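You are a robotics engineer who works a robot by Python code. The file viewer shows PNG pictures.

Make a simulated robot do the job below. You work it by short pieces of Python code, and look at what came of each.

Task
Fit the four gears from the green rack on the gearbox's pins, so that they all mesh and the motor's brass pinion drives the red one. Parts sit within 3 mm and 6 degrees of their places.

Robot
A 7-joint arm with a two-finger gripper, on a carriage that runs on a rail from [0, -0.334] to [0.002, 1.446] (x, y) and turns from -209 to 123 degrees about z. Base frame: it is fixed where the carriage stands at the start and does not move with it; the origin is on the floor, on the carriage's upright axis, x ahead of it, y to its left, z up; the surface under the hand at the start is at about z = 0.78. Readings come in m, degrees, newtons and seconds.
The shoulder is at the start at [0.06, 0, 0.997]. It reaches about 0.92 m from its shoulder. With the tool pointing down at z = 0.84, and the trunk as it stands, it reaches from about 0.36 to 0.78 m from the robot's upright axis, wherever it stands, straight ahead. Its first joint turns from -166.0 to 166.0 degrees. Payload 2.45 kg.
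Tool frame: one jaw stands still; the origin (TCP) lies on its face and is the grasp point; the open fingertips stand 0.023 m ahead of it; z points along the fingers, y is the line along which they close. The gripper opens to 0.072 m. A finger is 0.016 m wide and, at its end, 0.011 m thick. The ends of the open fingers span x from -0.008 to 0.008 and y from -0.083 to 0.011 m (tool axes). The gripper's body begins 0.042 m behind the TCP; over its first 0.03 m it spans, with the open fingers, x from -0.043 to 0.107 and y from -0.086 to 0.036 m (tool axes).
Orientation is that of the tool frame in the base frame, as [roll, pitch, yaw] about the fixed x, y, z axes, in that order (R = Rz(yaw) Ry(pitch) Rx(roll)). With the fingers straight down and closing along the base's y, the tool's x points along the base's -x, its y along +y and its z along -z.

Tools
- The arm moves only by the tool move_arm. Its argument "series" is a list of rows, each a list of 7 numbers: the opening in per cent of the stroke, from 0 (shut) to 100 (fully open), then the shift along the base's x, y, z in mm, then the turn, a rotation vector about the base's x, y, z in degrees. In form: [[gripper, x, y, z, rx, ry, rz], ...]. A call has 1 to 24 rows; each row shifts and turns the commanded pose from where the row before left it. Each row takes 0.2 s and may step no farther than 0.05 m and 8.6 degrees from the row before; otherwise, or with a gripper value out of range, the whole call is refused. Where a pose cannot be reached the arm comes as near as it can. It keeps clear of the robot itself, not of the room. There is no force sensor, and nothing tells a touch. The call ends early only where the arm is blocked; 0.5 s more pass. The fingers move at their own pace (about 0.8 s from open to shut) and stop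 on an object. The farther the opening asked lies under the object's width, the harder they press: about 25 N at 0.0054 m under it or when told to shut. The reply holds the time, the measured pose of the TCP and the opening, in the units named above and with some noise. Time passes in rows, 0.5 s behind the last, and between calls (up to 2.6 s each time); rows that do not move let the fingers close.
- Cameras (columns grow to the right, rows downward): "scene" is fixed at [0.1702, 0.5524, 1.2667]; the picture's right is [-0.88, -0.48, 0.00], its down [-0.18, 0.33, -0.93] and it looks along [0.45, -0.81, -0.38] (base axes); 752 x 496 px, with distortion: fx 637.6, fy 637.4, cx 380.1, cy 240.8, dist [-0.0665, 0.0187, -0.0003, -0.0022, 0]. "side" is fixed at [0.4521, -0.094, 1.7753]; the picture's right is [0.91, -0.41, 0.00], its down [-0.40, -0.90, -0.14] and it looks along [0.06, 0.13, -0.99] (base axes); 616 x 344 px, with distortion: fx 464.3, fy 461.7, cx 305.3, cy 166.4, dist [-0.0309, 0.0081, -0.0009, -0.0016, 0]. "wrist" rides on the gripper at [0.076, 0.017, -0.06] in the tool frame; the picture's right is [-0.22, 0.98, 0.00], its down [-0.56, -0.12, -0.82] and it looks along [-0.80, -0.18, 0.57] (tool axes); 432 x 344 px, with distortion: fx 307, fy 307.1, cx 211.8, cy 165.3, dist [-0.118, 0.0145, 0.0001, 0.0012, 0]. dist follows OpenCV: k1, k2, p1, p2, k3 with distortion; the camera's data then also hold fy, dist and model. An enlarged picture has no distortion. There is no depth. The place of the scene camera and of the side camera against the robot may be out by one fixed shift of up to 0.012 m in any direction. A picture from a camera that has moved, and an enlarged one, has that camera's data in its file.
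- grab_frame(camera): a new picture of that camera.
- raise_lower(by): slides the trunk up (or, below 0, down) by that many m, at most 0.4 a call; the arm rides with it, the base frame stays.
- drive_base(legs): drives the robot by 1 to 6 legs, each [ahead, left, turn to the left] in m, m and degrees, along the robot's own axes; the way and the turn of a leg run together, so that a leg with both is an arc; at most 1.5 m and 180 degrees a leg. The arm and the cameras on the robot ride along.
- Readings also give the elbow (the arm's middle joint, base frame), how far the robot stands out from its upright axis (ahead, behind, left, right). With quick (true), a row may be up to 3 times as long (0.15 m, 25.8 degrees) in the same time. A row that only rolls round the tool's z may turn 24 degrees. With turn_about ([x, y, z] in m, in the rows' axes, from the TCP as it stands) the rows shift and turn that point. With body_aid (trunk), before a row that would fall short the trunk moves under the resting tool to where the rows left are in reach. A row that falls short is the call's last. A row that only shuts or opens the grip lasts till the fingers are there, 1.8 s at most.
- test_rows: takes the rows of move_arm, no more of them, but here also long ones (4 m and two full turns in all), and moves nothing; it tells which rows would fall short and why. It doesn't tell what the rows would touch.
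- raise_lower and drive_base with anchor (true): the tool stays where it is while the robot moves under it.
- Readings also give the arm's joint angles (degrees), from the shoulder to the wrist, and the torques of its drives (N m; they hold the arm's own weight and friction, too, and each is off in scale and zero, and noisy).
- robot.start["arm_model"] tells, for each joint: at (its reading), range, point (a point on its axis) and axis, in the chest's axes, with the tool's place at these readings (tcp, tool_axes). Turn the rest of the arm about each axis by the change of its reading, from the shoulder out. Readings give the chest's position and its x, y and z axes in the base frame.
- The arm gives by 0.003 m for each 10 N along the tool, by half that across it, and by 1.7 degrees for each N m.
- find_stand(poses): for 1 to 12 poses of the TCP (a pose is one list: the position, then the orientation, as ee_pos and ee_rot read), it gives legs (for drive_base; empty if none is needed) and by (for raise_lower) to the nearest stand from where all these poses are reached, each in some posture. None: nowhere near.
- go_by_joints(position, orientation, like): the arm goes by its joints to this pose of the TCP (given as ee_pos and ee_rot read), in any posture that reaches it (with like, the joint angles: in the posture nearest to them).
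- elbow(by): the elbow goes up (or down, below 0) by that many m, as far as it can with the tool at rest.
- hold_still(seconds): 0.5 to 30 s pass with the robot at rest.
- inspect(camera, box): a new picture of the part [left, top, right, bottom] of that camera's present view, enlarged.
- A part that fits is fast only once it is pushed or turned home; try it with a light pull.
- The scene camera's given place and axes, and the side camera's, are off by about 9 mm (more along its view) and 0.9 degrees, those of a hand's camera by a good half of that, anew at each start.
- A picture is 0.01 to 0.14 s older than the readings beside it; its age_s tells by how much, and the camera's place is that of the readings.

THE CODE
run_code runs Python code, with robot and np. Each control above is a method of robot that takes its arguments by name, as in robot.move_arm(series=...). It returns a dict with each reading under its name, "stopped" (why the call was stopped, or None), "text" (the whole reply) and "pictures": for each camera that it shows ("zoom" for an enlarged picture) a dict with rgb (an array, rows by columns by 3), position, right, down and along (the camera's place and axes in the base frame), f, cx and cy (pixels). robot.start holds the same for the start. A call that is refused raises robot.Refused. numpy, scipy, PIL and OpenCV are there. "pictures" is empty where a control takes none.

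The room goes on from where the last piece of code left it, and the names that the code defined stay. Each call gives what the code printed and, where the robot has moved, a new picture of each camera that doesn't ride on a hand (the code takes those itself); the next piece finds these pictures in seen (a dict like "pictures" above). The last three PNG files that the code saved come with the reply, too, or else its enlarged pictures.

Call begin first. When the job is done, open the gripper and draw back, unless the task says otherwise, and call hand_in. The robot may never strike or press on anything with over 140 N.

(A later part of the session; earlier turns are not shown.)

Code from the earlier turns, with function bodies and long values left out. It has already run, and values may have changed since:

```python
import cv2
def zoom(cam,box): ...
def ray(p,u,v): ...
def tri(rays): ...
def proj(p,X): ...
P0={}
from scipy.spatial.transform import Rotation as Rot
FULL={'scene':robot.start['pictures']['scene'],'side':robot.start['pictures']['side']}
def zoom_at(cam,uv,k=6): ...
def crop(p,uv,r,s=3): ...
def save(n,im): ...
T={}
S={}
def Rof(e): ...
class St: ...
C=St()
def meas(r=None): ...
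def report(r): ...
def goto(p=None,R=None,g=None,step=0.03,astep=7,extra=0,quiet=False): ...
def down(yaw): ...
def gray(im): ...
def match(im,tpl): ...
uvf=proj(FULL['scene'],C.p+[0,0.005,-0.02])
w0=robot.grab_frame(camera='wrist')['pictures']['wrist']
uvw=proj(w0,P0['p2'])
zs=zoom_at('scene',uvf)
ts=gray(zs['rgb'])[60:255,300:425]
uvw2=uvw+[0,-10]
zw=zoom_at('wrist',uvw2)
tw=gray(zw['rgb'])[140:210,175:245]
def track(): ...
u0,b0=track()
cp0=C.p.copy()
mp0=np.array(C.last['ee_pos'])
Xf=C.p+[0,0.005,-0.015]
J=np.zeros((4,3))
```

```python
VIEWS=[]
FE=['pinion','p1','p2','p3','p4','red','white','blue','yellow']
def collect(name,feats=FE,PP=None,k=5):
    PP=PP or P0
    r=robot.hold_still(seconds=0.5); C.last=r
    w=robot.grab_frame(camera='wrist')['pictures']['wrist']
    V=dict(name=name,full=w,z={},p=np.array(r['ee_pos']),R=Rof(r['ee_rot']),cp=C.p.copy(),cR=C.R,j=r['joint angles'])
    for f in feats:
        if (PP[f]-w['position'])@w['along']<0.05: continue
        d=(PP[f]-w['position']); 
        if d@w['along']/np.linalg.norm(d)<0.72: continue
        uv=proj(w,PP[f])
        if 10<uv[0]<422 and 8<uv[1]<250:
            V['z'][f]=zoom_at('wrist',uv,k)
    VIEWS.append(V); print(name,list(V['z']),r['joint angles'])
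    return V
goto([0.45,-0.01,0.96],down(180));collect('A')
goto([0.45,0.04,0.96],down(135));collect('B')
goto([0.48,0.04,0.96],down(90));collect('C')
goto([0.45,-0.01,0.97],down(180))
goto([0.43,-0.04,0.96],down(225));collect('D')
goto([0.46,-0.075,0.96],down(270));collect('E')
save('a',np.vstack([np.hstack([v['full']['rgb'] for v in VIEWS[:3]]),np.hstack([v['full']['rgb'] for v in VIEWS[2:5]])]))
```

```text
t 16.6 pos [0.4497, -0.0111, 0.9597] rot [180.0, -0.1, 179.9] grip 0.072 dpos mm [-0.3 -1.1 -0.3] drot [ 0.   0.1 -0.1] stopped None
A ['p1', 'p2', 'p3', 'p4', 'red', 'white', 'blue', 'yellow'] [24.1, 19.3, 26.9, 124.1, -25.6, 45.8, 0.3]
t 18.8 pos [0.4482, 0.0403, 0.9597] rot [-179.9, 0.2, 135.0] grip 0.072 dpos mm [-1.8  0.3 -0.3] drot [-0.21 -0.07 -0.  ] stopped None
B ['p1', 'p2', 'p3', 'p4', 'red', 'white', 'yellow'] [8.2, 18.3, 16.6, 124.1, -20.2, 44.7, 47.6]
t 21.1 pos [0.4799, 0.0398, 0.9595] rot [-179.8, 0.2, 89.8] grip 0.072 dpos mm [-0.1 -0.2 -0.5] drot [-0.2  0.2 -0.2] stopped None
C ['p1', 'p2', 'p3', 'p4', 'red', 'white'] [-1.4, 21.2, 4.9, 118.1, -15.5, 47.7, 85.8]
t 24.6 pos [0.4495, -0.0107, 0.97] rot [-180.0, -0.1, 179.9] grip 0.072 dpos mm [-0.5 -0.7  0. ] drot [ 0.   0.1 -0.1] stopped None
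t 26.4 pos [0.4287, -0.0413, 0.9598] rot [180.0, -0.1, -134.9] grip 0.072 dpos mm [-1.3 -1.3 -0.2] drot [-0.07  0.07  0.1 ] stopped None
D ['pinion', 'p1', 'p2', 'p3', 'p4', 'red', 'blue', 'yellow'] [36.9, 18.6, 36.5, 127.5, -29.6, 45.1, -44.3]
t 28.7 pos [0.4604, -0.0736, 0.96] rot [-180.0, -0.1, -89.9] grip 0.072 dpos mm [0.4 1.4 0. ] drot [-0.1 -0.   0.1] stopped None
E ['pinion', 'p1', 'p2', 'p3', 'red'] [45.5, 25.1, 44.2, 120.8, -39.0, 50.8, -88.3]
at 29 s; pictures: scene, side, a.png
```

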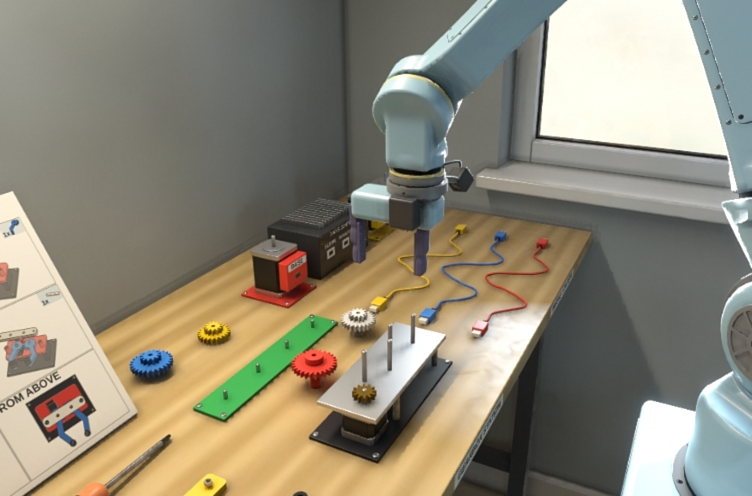

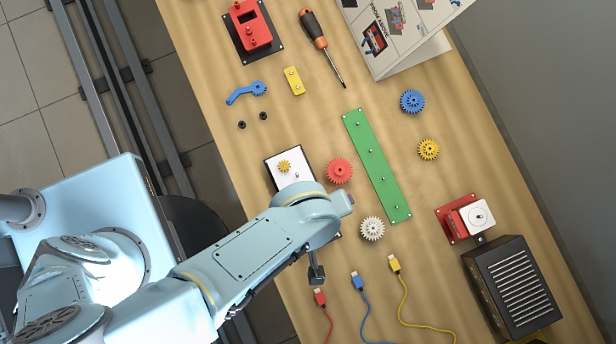

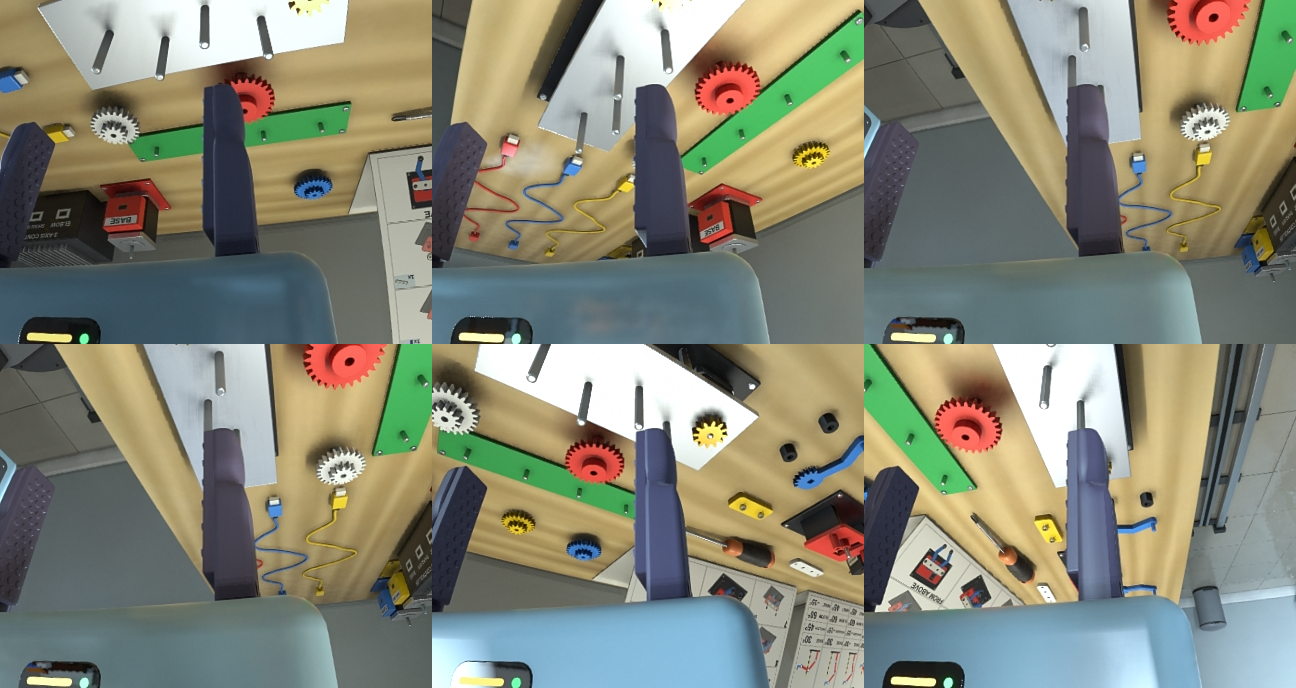

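```python
goto([0.44,-0.13,0.945],down(270));collect('F')
# tilt so that the camera looks more steeply down
def tilt(yaw,a,b=0): return down(yaw)*Rot.from_euler('yx',[a,b],degrees=True)
goto([0.45,-0.04,0.97],tilt(270,25));collect('G')
print(C.R.as_matrix().round(2))
goto([0.45,-0.12,0.97],tilt(270,-12));collect('H')
goto([0.55,-0.16,0.96],down(270))
goto([0.55,-0.17,0.915],down(270));collect('I')
goto([0.55,-0.1,0.96],down(250))
goto([0.70,-0.08,0.92],down(250));collect('J')
goto([0.73,-0.06,0.885],down(270));collect('K')
save('a',np.vstack([np.hstack([v['full']['rgb'] for v in VIEWS[5:8]]),np.hstack([v['full']['rgb'] for v in VIEWS[8:11]])]))
```

```text
t 30.1 pos [0.4419, -0.1299, 0.9451] rot [-179.9, -0.1, -90.0] grip 0.072 dpos mm [1.9 0.1 0.1] drot [-0.1 -0.1  0. ] stopped None
F ['pinion', 'p1', 'p2', 'p3', 'p4', 'red'] [52.2, 26.0, 42.3, 122.7, -39.6, 47.4, -94.0]
t 31.9 pos [0.4512, -0.0401, 0.9713] rot [179.9, -25.1, -90.2] grip 0.072 dpos mm [ 1.2 -0.1  1.3] drot [-0.1   0.09 -0.24] stopped None
G ['pinion', 'p1', 'p2', 'p3', 'red'] [21.1, 21.4, 32.3, 124.0, -63.6, 62.7, -63.0]
[[-0.   -1.   -0.  ]
 [-0.91  0.   -0.42]
 [ 0.42  0.   -0.91]]
t 34.1 pos [0.45, -0.1214, 0.9708] rot [-179.7, 11.9, -89.8] grip 0.072 dpos mm [ 0.  -1.4  0.8] drot [-0.1  -0.29  0.14] stopped None
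H ['pinion', 'p1', 'p2', 'p3', 'p4', 'red'] [60.4, 27.5, 49.6, 118.1, -26.9, 54.4, -109.4]
t 35.9 pos [0.5487, -0.1603, 0.9614] rot [179.7, 0.0, -90.0] grip 0.072 dpos mm [-1.3 -0.3  1.4] drot [-0.   0.3  0. ] stopped None
t 36.7 pos [0.5495, -0.1698, 0.9164] rot [179.8, 0.0, -90.0] grip 0.072 dpos mm [-0.5  0.2  1.4] drot [0.  0.2 0. ] stopped None
I ['pinion', 'p1', 'p2', 'p3', 'p4', 'red', 'white', 'blue', 'yellow'] [42.6, 40.1, 34.8, 100.6, -44.5, 57.0, -99.6]
t 38.2 pos [0.5491, -0.1015, 0.9608] rot [-179.9, 0.0, -110.3] grip 0.072 dpos mm [-0.9 -1.5  0.8] drot [-0.03 -0.09 -0.3 ] stopped None
t 39.8 pos [0.7012, -0.0817, 0.9208] rot [-180.0, -0.1, -110.1] grip 0.072 dpos mm [ 1.2 -1.7  0.8] drot [-0.09  0.03 -0.1 ] stopped None
J ['blue', 'yellow'] [20.7, 54.2, 28.0, 66.4, -46.4, 76.8, -83.8]
t 41.3 pos [0.731, -0.0611, 0.8845] rot [179.8, 0.0, -89.8] grip 0.072 dpos mm [ 1.  -1.1 -0.5] drot [-0.   0.2  0.2] stopped None
K ['blue', 'yellow'] [17.6, 61.5, 29.5, 57.6, -50.7, 79.4, -103.4]
at 42 s; pictures: scene, side, a.png
```

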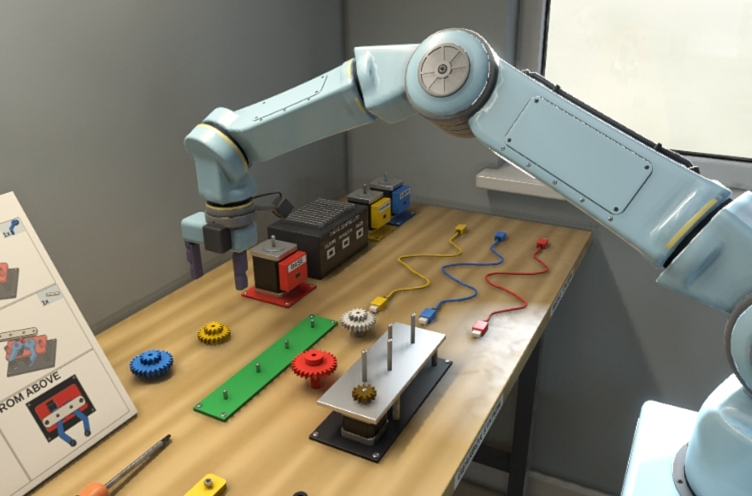

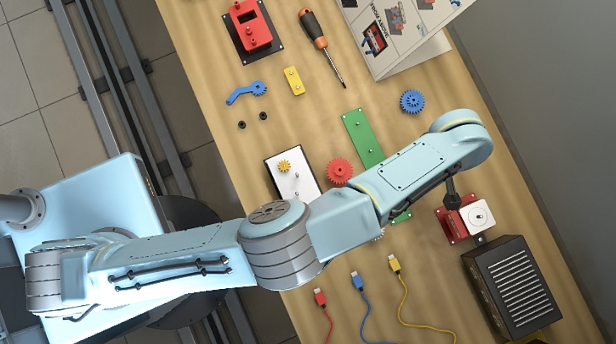

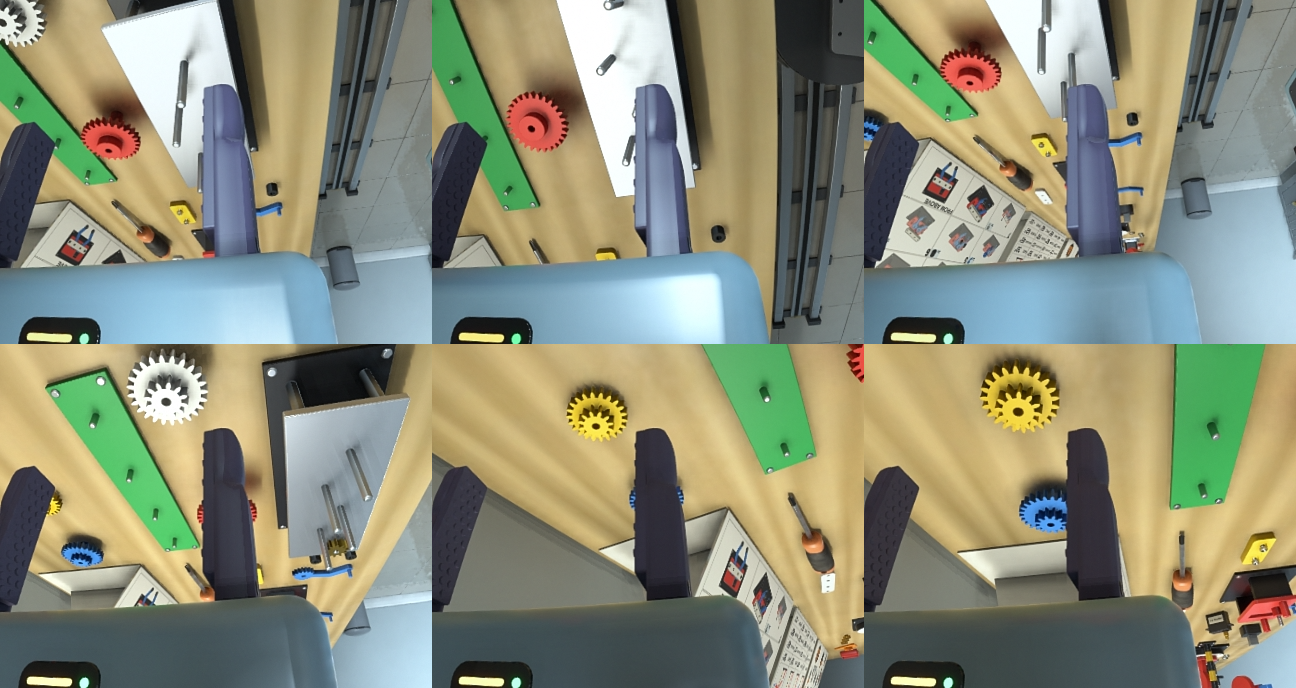

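```python
from scipy.ndimage import map_coordinates, gaussian_filter
from scipy.optimize import least_squares, minimize
def grads(im,s=1.0):
    im=np.sqrt(im.astype(np.float32)+8)*16
    im=cv2.GaussianBlur(im,(0,0),s)
    return cv2.Sobel(im,cv2.CV_32F,1,0,ksize=3)/8,cv2.Sobel(im,cv2.CV_32F,0,1,ksize=3)/8
def circ(X,r,n=60,Rm=np.eye(3)):
    a=np.linspace(0,2*np.pi,n,endpoint=False)
    return np.array(X)+(np.c_[np.cos(a),np.sin(a),0*a]*r)@Rm.T
def withn(uv):
    t=np.roll(uv,-1,0)-np.roll(uv,1,0); t/=np.linalg.norm(t,axis=1)[:,None]+1e-9
    return uv,np.c_[t[:,1],-t[:,0]]
RP=0.00285
def pin_contour(p,X,L=0.012,rp=None,disc=True):
    rp=rp or RP
    X=np.array(X); v=p['position']-X; h=np.array([v[0],v[1],0]);h/=np.linalg.norm(h); s=np.array([-h[1],h[0],0])
    U=[];N=[]
    if disc:
        a,b=withn(proj(p,circ(X,rp/2,30)));U.append(a);N.append(b)
    c=circ(X-[0,0,rp/2],rp,60); a,b=withn(proj(p,c)); m=(c-X)@h<0
    U.append(a[m]);N.append(b[m])
    for sg in(-1,1):
        l=proj(p,X+sg*rp*s-np.outer(np.linspace(rp/2,L,25),[0,0,1])); t=l[-1]-l[0];t/=np.linalg.norm(t)
        U.append(l);N.append(np.tile([t[1],-t[0]],(len(l),1)))
    return np.vstack(U),np.vstack(N)
def score(G,U,N,cap=25):
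    gx,gy=G
    e=0
    for c in range(3):
        e=e+(map_coordinates(gx[...,c],[U[:,1],U[:,0]],order=1,cval=0)*N[:,0]+map_coordinates(gy[...,c],[U[:,1],U[:,0]],order=1,cval=0)*N[:,1])**2
    return np.mean(np.tanh(np.sqrt(e)/cap))
def search(im,U,N,rad,cap=25):
    G=grads(im,1.2); pad=rad+400
    gx=np.pad(G[0],((pad,pad),(pad,pad),(0,0)));gy=np.pad(G[1],((pad,pad),(pad,pad),(0,0)))
    acc=0
    for u,n in zip(np.round(U).astype(int),N):
        sl=(slice(u[1]+pad-rad,u[1]+pad+rad+1),slice(u[0]+pad-rad,u[0]+pad+rad+1))
        a=np.linalg.norm(gx[sl]*n[0]+gy[sl]*n[1],axis=2); b=np.linalg.norm(gx[sl]*n[1]-gy[sl]*n[0],axis=2)
        acc=acc+np.tanh(a/cap)-0.7*np.tanh(b/cap)
    y,x=np.unravel_index(np.argmax(acc),acc.shape); d=np.array([x-rad,y-rad],float)
    r=minimize(lambda d:-score(G,U+d,N,cap),d,method='Nelder-Mead',options=dict(initial_simplex=[d,d+[1,0],d+[0,1]],xatol=0.02))
    return r.x,-r.fun
def fitfeat(p,f,X,rad=90):
    if f[0]=='p' and f!='pinion': U,N=pin_contour(p,X); cap=25
    else: U,N=withn(proj(p,circ(X,0.0032))); cap=60
    d,s=search(p['rgb'],U,N,rad,cap)
    return proj(p,X)+d,s,U+d
def tile(p,uv,U,label,r=45,s=1.6):
    im=crop(p,uv,r,s).copy()
    for q in (U[::2]-(uv-r))*s: cv2.circle(im,(int(round(q[0])),int(round(q[1]))),0,(0,255,0),-1)
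    cv2.putText(im,label,(2,12),0,0.42,(255,0,255),1); return im
def montage(ims,n):
    ims=ims+[ims[0]*0]*((-len(ims))%n)
    return np.vstack([np.hstack(ims[i:i+n]) for i in range(0,len(ims),n)])
OBS={};ims=[]
for i,V in enumerate(VIEWS):
    for f,p in V['z'].items():
        if f=='pinion': continue
        uv,s,U=fitfeat(p,f,P0[f],rad=100)
        OBS[(V['name'],f)]=(p,uv,s); ims.append(tile(p,uv,U,f"{V['name']} {f} {s:.2f}"))
save('a',montage(ims,10))
```

```text
at 42 s; pictures: a.png
```

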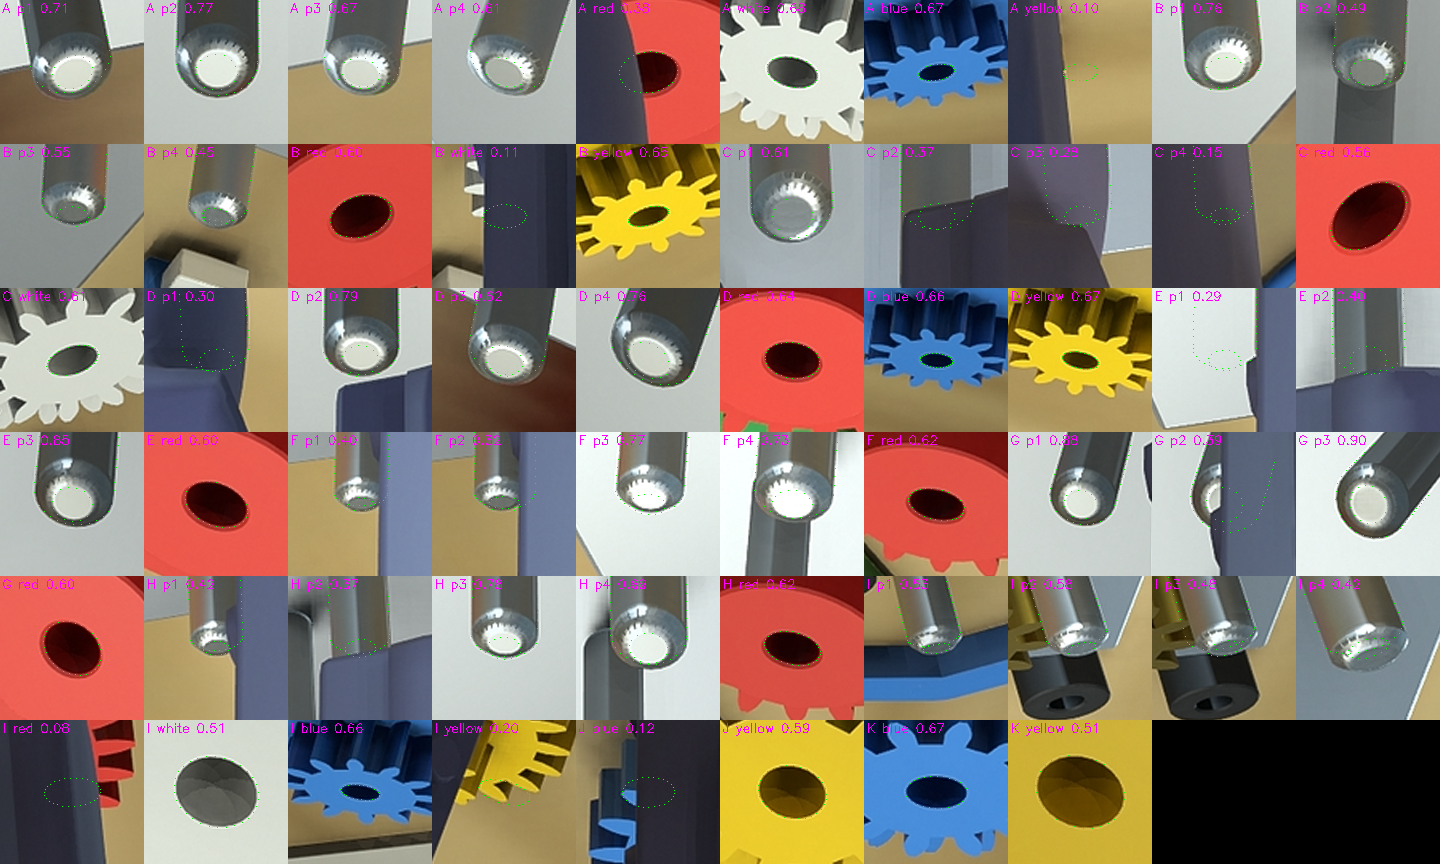

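```python
bad=[('A','red'),('A','yellow'),('B','white'),('C','p2'),('C','p3'),('C','p4'),('D','p1'),('E','p1'),('E','p2'),('F','p2'),('G','p2'),('H','p1'),('H','p2'),('I','p2'),('I','red'),('I','yellow'),('J','blue')]
for b in bad: OBS.pop(b,None)
ims=[]
for cam,D,m in (('scene',S,dict(p1='p2',p2='p2',p3='p2',p4='p4',red='red',white='white',blue='blue',yellow='yellow')),('side',T,dict(p1='pinion',p2='p2',p3='p4',p4='p4',red='red',white='white',blue='blue',yellow='yellow'))):
    for f,k in m.items():
        p=D[k]; uv,s,U=fitfeat(p,f,P0[f],rad=30); OBS[(cam,f)]=(p,uv,s); ims.append(tile(p,uv,U,f"{cam} {f} {s:.2f}",r=24,s=3.5))
save('a',montage(ims,8))
def camR(p): return np.array([p['right'],p['down'],p['along']]).T
# nominal hand-eye from the readings
HE=[(V['R'].inv().apply(V['full']['position']-V['p']),V['R'].inv()*Rot.from_matrix(camR(V['full']))) for V in VIEWS]
print(np.array([h[0] for h in HE]).round(4)); print(np.array([h[1].as_rotvec(degrees=True) for h in HE]).round(2))
```

```text
[[ 0.0765  0.0172 -0.0589]
 [ 0.0749  0.0158 -0.058 ]
 [ 0.0761  0.0168 -0.0588]
 [ 0.0763  0.0178 -0.0588]
 [ 0.0763  0.0171 -0.0592]
 [ 0.0749  0.0171 -0.0573]
 [ 0.0748  0.018  -0.0579]
 [ 0.0751  0.0185 -0.0603]
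 [ 0.0759  0.0165 -0.0583]
 [ 0.0748  0.0191 -0.0603]
 [ 0.0775  0.0174 -0.0589]]
[[-39.   -48.73  93.72]
 [-39.07 -48.62  93.66]
 [-39.15 -48.74  93.73]
 [-38.81 -48.79  93.61]
 [-39.17 -48.72  93.66]
 [-39.19 -48.62  93.7 ]
 [-39.02 -48.88  93.5 ]
 [-39.13 -48.71  93.71]
 [-39.03 -48.72  93.75]
 [-38.99 -48.74  93.74]
 [-39.01 -48.62  93.76]]
at 42 s; pictures: a.png
```

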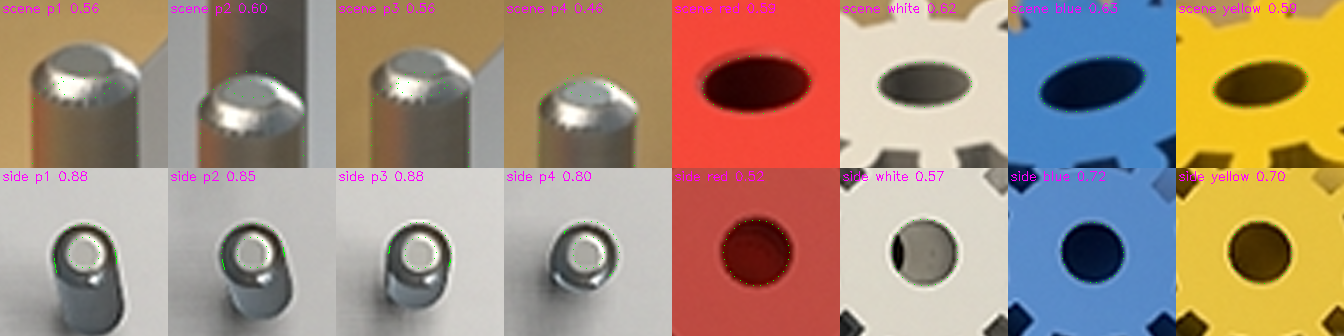

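```python
he_t0=np.mean([h[0] for h in HE],0); he_R0=Rot.from_quat([h[1].as_quat() for h in HE]).mean()
FN=['p1','p2','p3','p4','red','white','blue','yellow']
def vprior(V):
    Rc=Rot.from_matrix(camR(V['full']))*he_R0.inv(); pc=V['full']['position']-Rc.apply(he_t0)
    return (V['p']+pc+V['cp'])/3, Rot.from_quat([Rc.as_quat(),V['R'].as_quat()]).mean()
def setcam(p,pos,R):
    q=dict(p);M=R.as_matrix();q['position']=np.array(pos);q['right'],q['down'],q['along']=M.T; return q
def runBA(P,verbose=True):
    VN=[V['name'] for V in VIEWS]; VP={V['name']:vprior(V) for V in VIEWS}
    nv=len(VN);nf=len(FN)
    def unpack(x):
        he=(he_t0+x[0:3]*1e-3,he_R0*Rot.from_rotvec(x[3:6],degrees=True))
        cams={}
        for c,o in (('scene',6),('side',12)):
            cams[c]=(FULL[c]['position']+x[o:o+3]*1e-3,Rot.from_rotvec(x[o+3:o+6],degrees=True)*Rot.from_matrix(camR(FULL[c])))
        X={f:P[f]+x[18+3*i:21+3*i]*1e-3 for i,f in enumerate(FN)}
        o=18+3*nf
        for i,n in enumerate(VN):
            d=x[o+6*i:o+6*i+6];R=Rot.from_rotvec(d[3:],degrees=True)*VP[n][1]
            cams[n]=(VP[n][0]+d[:3]*1e-3+R.apply(he[0]),R*he[1])
        return he,cams,X
    def res(x,raw=False):
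        he,cams,X=unpack(x);r=[]
        for (n,f),(p,uv,s) in OBS.items():
            r.append((proj(setcam(p,*cams[n]),X[f])-uv)/0.7)
        if raw: return np.array(r)*0.7
        r=list(np.ravel(r))
        r+=list(x[0:3]/4)+list(x[3:6]/0.5)
        for o in (6,12): r+=list(x[o:o+3]/10)+list(x[o+3:o+6]/0.8)
        d=x[18+3*nf:].reshape(-1,6); r+=list((d[:,:3]/0.5).ravel())+list((d[:,3:]/0.08).ravel())
        zs_=np.array([X[f][2] for f in('p1','p2','p3','p4')]); r+=list((zs_-zs_.mean())/0.0001)
        return np.array(r)
    sol=least_squares(res,np.zeros(18+3*nf+6*nv),loss='soft_l1',f_scale=2)
    x=sol.x;he,cams,X=unpack(x)
    sd=np.sqrt(np.diag(np.linalg.inv(sol.jac.T@sol.jac)))
    if verbose:
        print('cost',sol.cost,'he',x[:6].round(2),sd[:6].round(2));print('scene',x[6:12].round(2),sd[6:12].round(2));print('side',x[12:18].round(2),sd[12:18].round(2))
        for i,f in enumerate(FN): print(f,(X[f]*1e3).round(2),sd[18+3*i:21+3*i].round(2))
        print(x[18+3*nf:].reshape(-1,6).round(2))
        rr=res(x,True);print('rms',np.sqrt((rr**2).mean()))
        for k,e in zip(OBS,rr):
            if np.abs(e).max()>1.5: print(k,e.round(1))
        for a,b in [('p1','p2'),('p2','p3'),('p3','p4')]: print(a,b,np.linalg.norm((X[a]-X[b])[:2]))
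    return he,cams,X
he,cams,PX=runBA(P0)
```

```text
cost 534.7143829681338 he [ 3.46  1.5  -4.31 -0.14  0.27  0.39] [0.41 0.38 1.23 0.07 0.1  0.08]
scene [ 3.59 11.78  4.09  0.57 -0.09 -1.19] [1.52 1.82 2.11 0.11 0.09 0.14]
side [3.75 0.64 1.42 0.14 0.19 0.15] [3.54 3.46 2.76 0.21 0.22 0.12]
p1 [482.66  18.04 872.07] [0.24 0.25 1.18]
p2 [467.31 -16.69 872.29] [0.24 0.26 1.19]
p3 [482.96 -49.04 872.24] [0.22 0.26 1.18]
p4 [468.58 -85.35 871.85] [0.25 0.3  1.17]
red [568.72  -5.1  827.54] [0.25 0.27 1.2 ]
white [ 582.2  -142.15  817.76] [0.37 0.38 1.21]
blue [779.53  71.07 808.74] [0.53 0.66 1.28]
yellow [767.78 -38.53 799.55] [0.54 0.52 1.3 ]
[[-0.11 -0.12  0.72  0.05  0.01  0.04]
 [-0.27  0.03 -0.17 -0.07  0.03  0.01]
 [ 0.3  -0.34  0.12 -0.03 -0.03 -0.  ]
 [-0.63  0.41  0.2   0.03 -0.01 -0.  ]
 [ 0.2   0.01 -0.   -0.04  0.02 -0.05]
 [ 0.31 -0.28 -0.75 -0.02  0.02  0.02]
 [ 0.05  0.13 -0.18  0.01 -0.05 -0.01]
 [ 0.12  0.   -0.23 -0.01 -0.01  0.04]
 [-0.09  0.44  0.72  0.02 -0.01  0.  ]
 [ 0.05 -0.12 -0.04 -0.01 -0.   -0.  ]
 [-0.03 -0.14 -0.3  -0.02  0.01 -0.02]]
rms 10.51469315178829
('B', 'p1') [-0.1 -1.8]
('B', 'p2') [0.3 2.8]
('B', 'p3') [-0.4 -1.6]
('D', 'p3') [0.4 3.7]
('I', 'p3') [-73.  -84.4]
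('I', 'p4') [1.1 4.7]
('scene', 'p1') [ 0.2 -5.3]
('scene', 'p2') [-0.8  2.6]
('scene', 'p3') [ 0.6 -5.9]
('scene', 'p4') [-0.4  3.4]
p1 p2 0.03797803352573661
p2 p3 0.035937215055268756
p3 p4 0.03905364337061778
at 42 s; pictures: none, as the robot has not moved
```

```python
OBS[('I','p2')]=OBS.pop(('I','p3'))
import inspect as _i
def runBA(P,verbose=True):
    VN=[V['name'] for V in VIEWS]; VP={V['name']:vprior(V) for V in VIEWS}
    nv=len(VN);nf=len(FN)
    def unpack(x):
        he=(he_t0+x[0:3]*1e-3,he_R0*Rot.from_rotvec(x[3:6],degrees=True))
        cams={}
        for c,o in (('scene',6),('side',12)):
            cams[c]=(FULL[c]['position']+x[o:o+3]*1e-3,Rot.from_rotvec(x[o+3:o+6],degrees=True)*Rot.from_matrix(camR(FULL[c])))
        X={f:P[f]+x[18+3*i:21+3*i]*1e-3 for i,f in enumerate(FN)}
        o=18+3*nf
        for i,n in enumerate(VN):
            d=x[o+6*i:o+6*i+6];R=Rot.from_rotvec(d[3:],degrees=True)*VP[n][1]
            cams[n]=(VP[n][0]+d[:3]*1e-3+R.apply(he[0]),R*he[1])
        return he,cams,X
    def res(x,raw=False):
        he,cams,X=unpack(x);r=[]
        for (n,f),(p,uv,s) in OBS.items():
            r.append((proj(setcam(p,*cams[n]),X[f])-uv)/0.7)
        if raw: return np.array(r)*0.7
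        r=list(np.ravel(r))
        r+=list(x[0:3]/4)+list(x[3:6]/0.5)
        for o in (6,12): r+=list(x[o:o+3]/10)+list(x[o+3:o+6]/0.8)
        d=x[18+3*nf:].reshape(-1,6); r+=list((d[:,:3]/0.5).ravel())+list((d[:,3:]/0.08).ravel())
        return np.array(r)
    sol=least_squares(res,np.zeros(18+3*nf+6*nv),loss='soft_l1',f_scale=2)
    x=sol.x;he,cams,X=unpack(x)
    sd=np.sqrt(np.diag(np.linalg.inv(sol.jac.T@sol.jac)))
    if verbose:
        print('cost',sol.cost,'he',x[:6].round(2),sd[:6].round(2));print('scene',x[6:12].round(2),sd[6:12].round(2));print('side',x[12:18].round(2),sd[12:18].round(2))
        for i,f in enumerate(FN): print(f,(X[f]*1e3).round(2),sd[18+3*i:21+3*i].round(2))
        print(x[18+3*nf:].reshape(-1,6).round(2))
        rr=res(x,True);print('rms',np.sqrt((rr**2).mean()))
        for k,e in zip(OBS,rr):
            if np.abs(e).max()>1.2: print(k,e.round(1))
        for a,b in [('p1','p2'),('p2','p3'),('p3','p4')]: print(a,b,np.linalg.norm((X[a]-X[b])[:2]))
    return he,cams,X
he,cams,PX=runBA(P0)
```

```text
cost 82.39357793653153 he [ 3.69  1.59 -4.49 -0.16  0.27  0.42] [0.41 0.38 1.23 0.08 0.1  0.08]
scene [ 3.85 12.26  4.01  0.56 -0.11 -1.24] [1.52 1.8  2.1  0.11 0.09 0.14]
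side [4.56 0.01 1.97 0.18 0.25 0.12] [3.6  3.47 2.79 0.21 0.23 0.12]
p1 [482.63  18.2  872.16] [0.23 0.25 1.19]
p2 [467.3  -16.56 872.41] [0.23 0.26 1.19]
p3 [483.03 -49.   872.05] [0.22 0.26 1.19]
p4 [468.52 -85.36 871.72] [0.25 0.3  1.18]
red [568.79  -5.07 827.53] [0.25 0.27 1.21]
white [ 582.09 -142.07  817.92] [0.37 0.38 1.22]
blue [779.53  71.06 809.  ] [0.53 0.66 1.3 ]
yellow [767.74 -38.59 799.73] [0.55 0.52 1.31]
[[-0.06 -0.07  0.69  0.06  0.01  0.02]
 [-0.21 -0.03 -0.38 -0.06  0.03 -0.01]
 [ 0.21 -0.31  0.11 -0.01 -0.02 -0.02]
 [-0.64  0.44  0.28  0.05  0.01 -0.02]
 [ 0.26 -0.03 -0.06 -0.03  0.02 -0.03]
 [ 0.24 -0.49 -0.76  0.    0.02  0.03]
 [ 0.05  0.14 -0.06  0.   -0.04  0.  ]
 [ 0.11 -0.04 -0.32  0.01 -0.03  0.04]
 [-0.15  0.63  0.87 -0.01 -0.02  0.01]
 [ 0.09 -0.1  -0.01 -0.01 -0.   -0.  ]
 [-0.01 -0.1  -0.23 -0.01  0.01 -0.02]]
rms 1.0403079823969474
('B', 'p1') [-0.2 -1.6]
('B', 'p2') [0.3 3.5]
('B', 'p3') [ 0. -2.]
('D', 'p3') [0.3 3. ]
('D', 'p4') [ 0.  -1.4]
('F', 'p3') [ 0.2 -1.3]
('I', 'p4') [-0.6  1.7]
('scene', 'p1') [ 0.3 -5.5]
('scene', 'p2') [-0.8  2.2]
('scene', 'p3') [ 0.3 -5.2]
('scene', 'p4') [-0.1  3.7]
('I', 'p2') [ 1.5 -0.3]
p1 p2 0.03798723037818395
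p2 p3 0.036048797991005466
p3 p4 0.03915262741358185
at 42 s; pictures: none, as the robot has not moved
```

```python
ims=[]
for k in [('scene','p1'),('scene','p2'),('scene','p3'),('scene','p4'),('B','p2'),('D','p3'),('A','p2'),('G','p3')]:
    p,uv,s=OBS[k]; q=setcam(p,*cams[k[0]]); U,N=pin_contour(q,PX[k[1]]); c=proj(q,PX[k[1]])
    r=30 if k[0]!='scene' else 22; s_=176/r
    im=crop(p,uv,r,s_).copy()
    for col,UU in (((0,255,0),U-c+uv),((255,0,0),U)):
        for z in (UU-(uv-r))*s_: cv2.circle(im,(int(round(z[0])),int(round(z[1]))),1,col,-1)
    ims.append(im[:350,:350])
save('a',montage(ims,4))
```

```text
at 42 s; pictures: a.png
```

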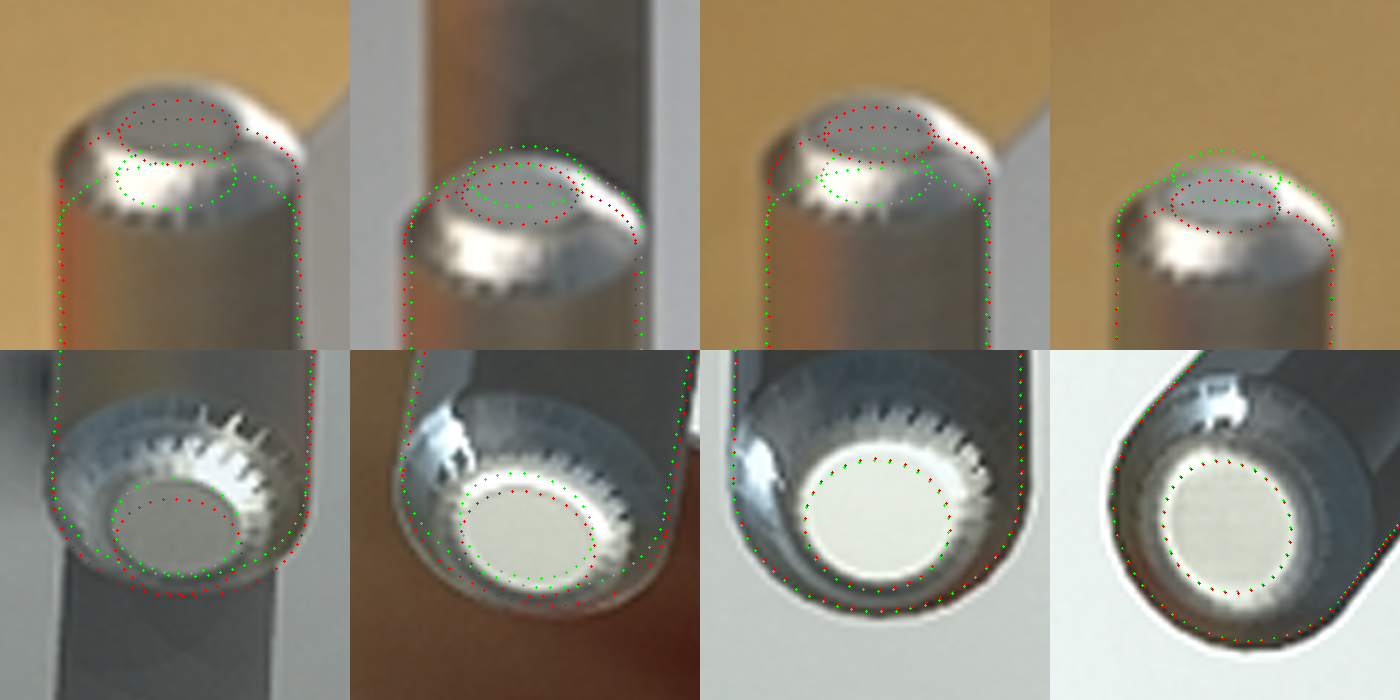

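```python
from scipy.spatial import ConvexHull
def resample(uv,step=2.0,closed=True):
    if closed: uv=np.vstack([uv,uv[:1]])
    s=np.r_[0,np.cumsum(np.linalg.norm(np.diff(uv,axis=0),axis=1))]
    t=np.arange(0,s[-1],step); return np.c_[np.interp(t,s,uv[:,0]),np.interp(t,s,uv[:,1])]
def pin_contour(p,X,L=0.012,disc=True):
    X=np.array(X)
    a=proj(p,circ(X,0.00165,60));b=proj(p,circ(X-[0,0,0.00135],0.003,90));c=proj(p,circ(X-[0,0,L],0.003,90))
    al=np.vstack([a,b,c]);h=al[ConvexHull(al).vertices]
    U,N=withn(resample(h,1.5))
    ax=c.mean(0)-b.mean(0);l=np.linalg.norm(ax);ax/=l
    m=(U-b.mean(0))@ax<l*0.9
    U,N=U[m],N[m]
    if disc:
        u,n=withn(resample(a,1.5));U=np.vstack([U,u]);N=np.vstack([N,n])
    return U,N
for k,d in (('p1',(0.1,-7.2)),('p2',(-0.7,2)),('p3',(0.2,-6)),('p4',(0.2,2.4))):
    p,uv,s=OBS[('scene',k)];OBS[('scene',k)]=(p,uv+d,s)
he,cams,PX=runBA(PX,False)
for k in list(OBS):
    if k[1][0]!='p': continue
    p,uv,s=OBS[k]; q=setcam(p,*cams[k[0]]); U,N=pin_contour(q,PX[k[1]]); c=proj(q,PX[k[1]])
    d,s=search(p['rgb'],U,N,2); OBS[k]=(p,c+d,s)
he,cams,PX=runBA(PX)
```

```text
cost 34.601392103704825 he [ 3.38  1.31 -4.27 -0.04  0.32  0.41] [0.41 0.38 1.23 0.07 0.1  0.08]
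scene [ 2.67 12.83  2.27  0.47 -0.13 -1.16] [1.51 1.71 1.82 0.09 0.08 0.13]
side [4.95 0.98 1.68 0.12 0.26 0.17] [3.61 3.45 2.79 0.21 0.23 0.12]
p1 [482.55  18.22 871.55] [0.23 0.25 1.2 ]
p2 [467.2  -16.51 871.69] [0.23 0.26 1.2 ]
p3 [483.01 -48.95 871.45] [0.22 0.26 1.2 ]
p4 [468.57 -85.4  871.21] [0.25 0.3  1.18]
red [568.82  -4.99 826.82] [0.25 0.27 1.22]
white [ 582.22 -141.97  817.11] [0.37 0.37 1.22]
blue [779.64  71.37 807.9 ] [0.53 0.66 1.3 ]
yellow [767.95 -38.38 798.77] [0.54 0.52 1.31]
[[-0.11 -0.06  0.54  0.07 -0.02  0.03]
 [-0.15 -0.18 -0.37 -0.01  0.03 -0.02]
 [ 0.27 -0.27 -0.06 -0.02 -0.   -0.02]
 [-0.81  0.39  0.42  0.01 -0.02  0.01]
 [ 0.23 -0.03 -0.05 -0.03  0.02 -0.03]
 [ 0.35 -0.3  -0.64 -0.04  0.03  0.03]
 [-0.07  0.2   0.19  0.03 -0.03  0.02]
 [ 0.21 -0.01 -0.26 -0.01 -0.02  0.04]
 [-0.14  0.55  0.7   0.03 -0.03 -0.01]
 [ 0.06 -0.11 -0.02 -0.01 -0.   -0.  ]
 [ 0.   -0.15 -0.39 -0.03  0.01 -0.02]]
rms 0.4831692373683393
('A', 'p3') [-0.7  1.6]
('A', 'p4') [-0.2 -1.9]
('D', 'p3') [0.3 2.4]
p1 p2 0.0379797299606292
p2 p3 0.036086099857916394
p3 p4 0.03920232918761239
at 42 s; pictures: none, as the robot has not moved
```

```python
def fix(p,cam=None):
    cam=cam or p['cam']
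    if cam in('scene','side'): return setcam(p,*cams[cam])
    Rc=Rot.from_matrix(camR(p))*he_R0.inv(); pc=p['position']-Rc.apply(he_t0)
    return setcam(p,pc+Rc.apply(he[0]),Rc*he[1])
def rect(q,X,half=0.032,res=8):
    n=int(half*2000*res); g=(np.arange(n)-n/2+.5)/res*1e-3
    xx,yy=np.meshgrid(g,-g)
    uv=proj(q,np.stack([X[0]+xx,X[1]+yy,0*xx+X[2]],-1)).astype(np.float32)
    return cv2.remap(q['rgb'],uv[...,0],uv[...,1],cv2.INTER_CUBIC)
def ring(q,X,r,n=720):
    uv=proj(q,circ(X,r,n)); return np.stack([map_coordinates(q['rgb'][...,c].astype(float),[uv[:,1],uv[:,0]],order=1) for c in range(3)],1)
for f in ['yellow','blue','white','red']:
    q=fix(T[f])
    for r,dz in [(0.012,0)]+[(x*1e-3,-0.009) for x in range(20,30)]:
        v=ring(q,PX[f]+[0,0,dz],r); F=np.fft.rfft(v-v.mean(0),axis=0); A=np.linalg.norm(np.abs(F),axis=1)/360
        k=np.argmax(A[8:40])+8
        if A[k]>15: print(f,r,k,A[k].round(1),end=' | ')
    print()
VK=VIEWS[-1]; qK=setcam(VK['z']['yellow'],*cams['K'])
VI=VIEWS[8]; qI=setcam(VI['z']['white'],*cams['I'])
save('a',np.hstack([rect(qK,PX['yellow'],0.016,20),rect(qI,PX['white'],0.016,20)]))
save('b',np.hstack([fix(S[k])['rgb'][90:420,200:560] for k in ['yellow','blue','white','red']]))
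```

```text
yellow 0.012 12 97.6 | yellow 0.02 22 120.1 | yellow 0.021 22 114.1 | yellow 0.022 22 108.2 | yellow 0.023 22 82.1 | yellow 0.024 22 22.4 | 
blue 0.012 12 89.2 | blue 0.024 26 94.4 | blue 0.025 26 92.3 | blue 0.026000000000000002 26 86.9 | blue 0.027 26 67.3 | blue 0.028 26 21.0 | 
white 0.012 12 121.4 | white 0.022 24 134.4 | white 0.023 24 136.7 | white 0.024 24 129.3 | white 0.025 24 104.0 | white 0.026000000000000002 24 24.1 | 
red 0.025 27 53.3 | red 0.026000000000000002 27 53.9 | red 0.027 27 48.5 | red 0.028 27 36.8 |
at 42 s; pictures: a.png, b.png
```

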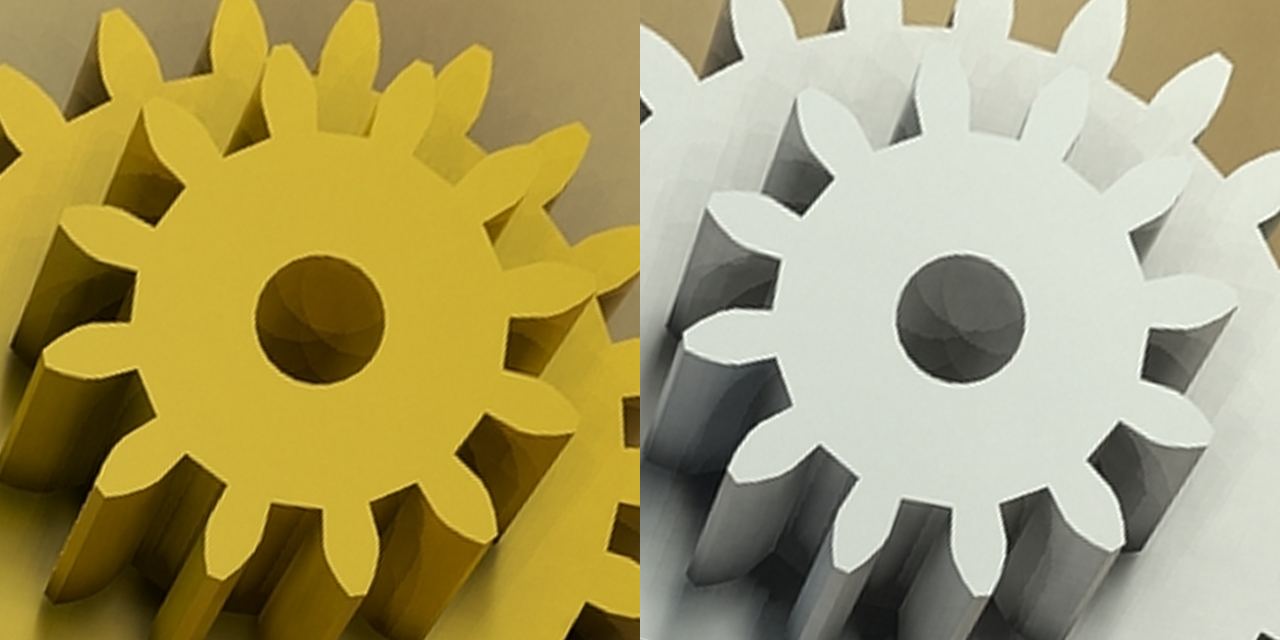

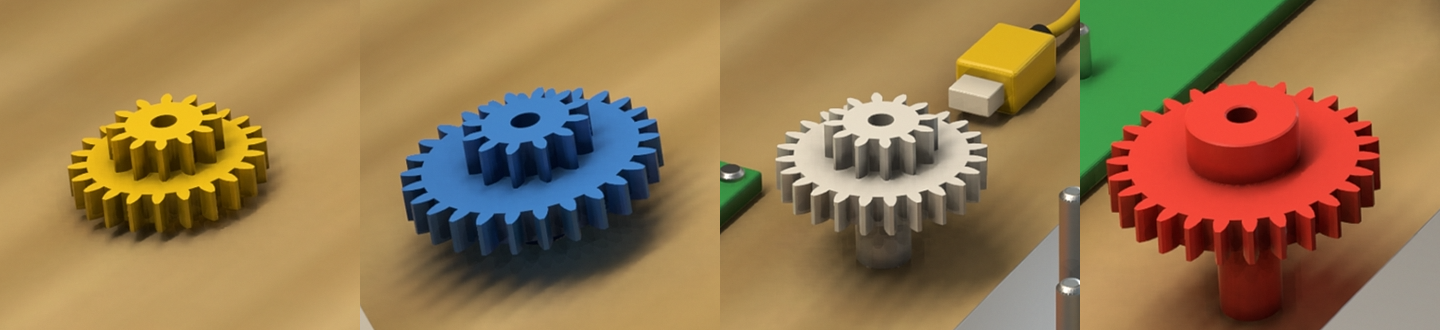

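```python
PROF=np.array([[-2.6,1.12],[-1.6,1.25],[-0.7,1.33],[0,1.27],[0.6,1.07],[1.2,0.78],[1.85,0.40]])
PROFL=np.array([[-2.6,1.45],[-1.6,1.50],[-0.7,1.42],[0,1.27],[0.6,1.07],[1.2,0.82],[1.85,0.50]])
def prof(N): return PROF if N<=12 else PROFL
def outline(N,ph=0,step=0.45):
    pr=prof(N);r=N+pr[:,0];a=np.arcsin(pr[:,1]/r)
    P=[]
    for k in range(N):
        t=2*np.pi*k/N+ph
        P+=[(rr*np.cos(t-aa),rr*np.sin(t-aa)) for rr,aa in zip(r,a)]+[(rr*np.cos(t+aa),rr*np.sin(t+aa)) for rr,aa in zip(r[::-1],a[::-1])]
    P=resample(np.array(P),step); t=np.roll(P,-1,0)-np.roll(P,1,0);t/=np.linalg.norm(t,axis=1)[:,None]
    return P,t
def in_gear(x,y,N,ph,m=0.0):
    r=np.hypot(x,y);a=(np.arctan2(y,x)-ph+np.pi/N)%(2*np.pi/N)-np.pi/N
    pr=prof(N)
    return (r<N+pr[0,0]-m)|((r<N+pr[-1,0]-m)&(np.abs(r*np.sin(a))<np.interp(r-N,pr[:,0],pr[:,1])-m))
GE={'yellow':dict(N=22,h1=10.,h2=18.,H=18.,dph=0.,rh=6.),'blue':dict(N=26,h1=10.,h2=18.,H=27.,dph=0.,rh=6.),
    'white':dict(N=24,h1=10.,h2=18.,H=36.,dph=0.,rh=6.),'red':dict(N=27,h1=10.,h2=18.,H=45.,dph=0.,rh=6.,rt=12.),
    'pinion':dict(N=None,h1=8.,h2=8.,H=8.,dph=0.,rh=0)}
def inside(g,P,m=0.06):
    x,y,z=P[...,0],P[...,1],P[...,2]; r=np.hypot(x,y)
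    top=(r<g['rt']-m) if 'rt' in g else in_gear(x,y,12,np.radians(g['dph']),m)
    I=top&(z<-m)&(z>-g['h1'])
    if g['N']: I|=in_gear(x,y,g['N'],0,m)&(z<-g['h1']-m)&(z>-g['h2']+m)
    I|=(r<g['rh']-m)&(z<=-g['h2'])&(z>-g['H']+m)
    return I
def edges(g,camloc):
    # points (mm, gear frame), tangents, kind
    E=[];Tn=[];K=[]
    def add(P,t,z,k): E.append(np.c_[P,np.full(len(P),z)]);Tn.append(np.c_[t,np.zeros(len(P))]);K.extend([k]*len(P))
    def cr(r,step=0.45):
        a=np.linspace(0,2*np.pi,int(2*np.pi*r/step),endpoint=False);return np.c_[np.cos(a),np.sin(a)]*r,np.c_[-np.sin(a),np.cos(a)]
    if g['N']: add(*cr(3.25,0.25),0,'bore')
    if 'rt' in g: add(*cr(g['rt']),0,'top')
    else: add(*outline(12,np.radians(g['dph'])),0,'top')
    if g['N']:
        add(*outline(g['N']),-g['h1'],'wtop'); add(*outline(g['N']),-g['h2'],'wbot')
    else: add(*outline(12,np.radians(g['dph'])),-g['h1'],'wbot')
    if g['H']>g['h2']+2:
        add(*cr(g['rh'],0.3),-g['H'],'hbot')
        h=camloc[:2]/np.linalg.norm(camloc[:2]); s=np.array([-h[1],h[0]]); zz=np.arange(-g['H'],-g['h2'],0.4)
        for sg in(-1,1):
            E.append(np.c_[np.tile(sg*s*g['rh'],(len(zz),1)),zz]);Tn.append(np.tile([0,0,1.],(len(zz),1)));K.extend(['hside']*len(zz))
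    return np.vstack(E),np.vstack(Tn),np.array(K)
def visible(g,pose,q,occ=()):
    X,R=pose; cl=R.inv().apply(q['position']-X)*1e3
    E,Tn,K=edges(g,cl); d=cl-E; d/=np.linalg.norm(d,axis=1)[:,None]
    ss=np.r_[np.arange(0.3,8,0.3),np.arange(8,60,0.8)]
    hid=inside(g,E[:,None]+d[:,None]*ss[None,:,None]).any(1)
    W=R.apply(E*1e-3)+X; dw=R.apply(d)
    for o in occ:
        s2=np.arange(0,0.11,0.0008); idx=np.where(~hid)[0]
        hid[idx]|=o(W[idx,None]+dw[idx,None]*s2[None,:,None]).any(1)
    uv=proj(q,W);h,w=q['rgb'].shape[:2]
    hid|=(uv[:,0]<4)|(uv[:,1]<4)|(uv[:,0]>w-5)|(uv[:,1]>h-5)
    return E[~hid],Tn[~hid],K[~hid]
def findedge(G,U,N,rad,thr=2.5):
    s=np.arange(-rad,rad+.01,0.5); P=U[:,None]+N[:,None]*s[None,:,None]; P=P.astype(np.float32)
    gx=cv2.remap(G[0],P[...,0],P[...,1],cv2.INTER_LINEAR);gy=cv2.remap(G[1],P[...,0],P[...,1],cv2.INTER_LINEAR)
    a=np.linalg.norm(gx*N[:,None,0:1]+gy*N[:,None,1:2],axis=2);b=np.linalg.norm(gx*N[:,None,1:2]-gy*N[:,None,0:1],axis=2)
    sc=(a-0.7*b)*np.exp(-0.5*(s/rad)**2)
    i=np.clip(np.argmax(sc,1),1,len(s)-2);j=np.arange(len(U))
    A,B,Cc=a[j,i-1],a[j,i],a[j,i+1]; ok=(B>=A)&(B>=Cc)&(sc[j,i]>thr)
    off=s[i]+0.25*(A-Cc)/np.minimum(A-2*B+Cc,-1e-6)*ok
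    return U+N*off[:,None],ok,np.minimum(B/15,1)
def G_of(q):
    if 'G' not in q: q['G']=grads(q['rgb'],0.9)
    return q['G']
def pn(q,W,Tw):
    U=proj(q,W);t=proj(q,W+Tw*1e-4)-U;t/=np.linalg.norm(t,axis=1)[:,None]+1e-12
    return U,np.c_[t[:,1],-t[:,0]]
def fitgear(g,pose,qs,occ=(),tiltsd=0.02,geo=(),rads=(6,4,3,2,2),free=(),verbose=True):
    # qs: calibrated pictures; free: indices of pictures whose place may shift (0.5 mm prior)
    g=dict(g);X,R=pose;R0=R;sh=np.zeros((len(qs),3));up0=R.apply([0,0,1])
    for rad in rads:
        D=[]
        for i,q in enumerate(qs):
            qq=dict(q,position=q['position']+sh[i]);E,Tn,K=visible(g,(X,R),qq,occ)
            U,N=pn(qq,R.apply(E*1e-3)+X,R.apply(Tn)); sc=max(1,q['f']/np.linalg.norm(X-q['position'])/7000)
            V,ok,w=findedge(G_of(q),U,N,rad*sc); D.append((E[ok],K[ok],V[ok],N[ok],w[ok],sc))
        def res(x,split=False):
            Xn=X+x[:3]*1e-3;Rn=Rot.from_rotvec(x[3:6],degrees=True)*R;o=6+len(geo);r=[];pr=[]
            for i,(q,(E,K,V,N,w,sc)) in enumerate(zip(qs,D)):
                E=E.copy()
                for nm,v in zip(geo,x[6:]):
                    if nm=='h1':E[K==('wtop' if g['N'] else 'wbot'),2]-=v
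                    if nm=='h2':E[K=='wbot',2]-=v
                    if nm=='H':E[K=='hbot',2]-=v
                    if nm=='rh':E[(K=='hbot')|(K=='hside'),:2]*=1+v/g['rh']
                    if nm=='rt':E[K=='top',:2]*=1+v/g['rt']
                    if nm=='dph':E[K=='top']=Rot.from_euler('z',v,degrees=True).apply(E[K=='top'])
                s=sh[i]
                if i in free: s=s+x[o:o+3]*1e-3;o+=3;pr+=list(s/0.0005*2)
                r.append(((proj(dict(q,position=q['position']+s),Rn.apply(E*1e-3)+Xn)-V)*N).sum(1)*w/0.5/sc)
            if split: return r
            pr+=list(np.degrees(Rn.apply([0,0,1])-up0)[:2]/tiltsd*2)
            return np.concatenate(r+[pr])
        sol=least_squares(res,np.zeros(6+len(geo)+3*len(free)),loss='soft_l1');x=sol.x;rr=res(x,True)
        X=X+x[:3]*1e-3;R=Rot.from_rotvec(x[3:6],degrees=True)*R
        for nm,v in zip(geo,x[6:]): g[nm]+=v
        for n,i in enumerate(free): sh[i]+=x[6+len(geo)+3*n:][:3]*1e-3
    if verbose: print('X',(X*1e3).round(2),'rpy',R.as_euler('xyz',degrees=True).round(2),{k:round(g[k],2) for k in geo},'n',[len(r) for r in rr],'med',[round(float(np.median(np.abs(r)))*.5,2) for r in rr if len(r)],'sh',(sh[list(free)]*1e3).round(2).tolist())
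    return (X,R),g,[dict(q,position=q['position']+s) for q,s in zip(qs,sh)]
def overlay(g,pose,q,occ=(),size=500,half=0.034,ctr=None):
    E,Tn,K=visible(g,pose,q,occ);X,R=pose;U=proj(q,R.apply(E*1e-3)+X)
    c=R.apply([0,0,-g['H']*0.4e-3])+X if ctr is None else ctr; uv=proj(q,c);r=half*q['f']/((c-q['position'])@q['along']);s=size/2/r
    im=crop(q,uv,r,s).copy()
    for z in (U-(uv-r))*s: cv2.circle(im,(int(round(z[0])),int(round(z[1]))),0,(255,0,255) if g['N']!=27 else (0,255,255),-1)
    return cv2.resize(im,(size,size))
def phase(q,X,N,r):
    v=ring(q,X,r); c=ring(q,X,r-0.0035).mean(0)
    d=-np.linalg.norm(v-c,axis=1); F=np.fft.rfft(d)[N]; return -np.degrees(np.angle(F))/N
GP={};ims=[]
for f in ['yellow','blue','white','red']:
    g=GE[f];qt=fix(T[f]);qs_=fix(S[f])
    pl=phase(qt,PX[f]-[0,0,.01],g['N'],g['N']*1e-3); 
    if f!='red': g['dph']=phase(qt,PX[f],12,.012)-pl
    GP[f],GE[f],_=fitgear(g,(PX[f],Rot.from_euler('z',pl,degrees=True)),[qt,qs_],geo=['h1','h2']+(['dph'] if f!='red' else ['rt'])+(['H','rh'] if f in('white','red') else []),rads=(7,5,4,3,2,2))
    ims+=[overlay(GE[f],GP[f],qs_,size=480)]
save('a',montage(ims,2))
```

```text
X [767.86 -38.28 798.8 ] rpy [-0.  -0.  -5.8] {'h1': np.float64(9.0), 'h2': np.float64(16.93), 'dph': np.float64(13.62)} n [972, 706] med [0.12, 0.18] sh []
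X [779.69  71.4  807.89] rpy [ 0.   -0.    2.28] {'h1': np.float64(9.02), 'h2': np.float64(16.94), 'dph': np.float64(0.01)} n [1038, 818] med [0.13, 0.2] sh []
X [ 582.29 -142.1   816.92] rpy [-0.01 -0.01  4.53] {'h1': np.float64(9.04), 'h2': np.float64(17.01), 'dph': np.float64(0.05), 'H': np.float64(34.93), 'rh': np.float64(6.89)} n [943, 832] med [0.17, 0.19] sh []
X [568.76  -5.04 826.58] rpy [-0.   -0.    5.74] {'h1': np.float64(9.47), 'h2': np.float64(17.37), 'rt': np.float64(11.75), 'H': np.float64(44.72), 'rh': np.float64(6.93)} n [929, 793] med [0.17, 0.18] sh []
at 42 s; pictures: a.png
```

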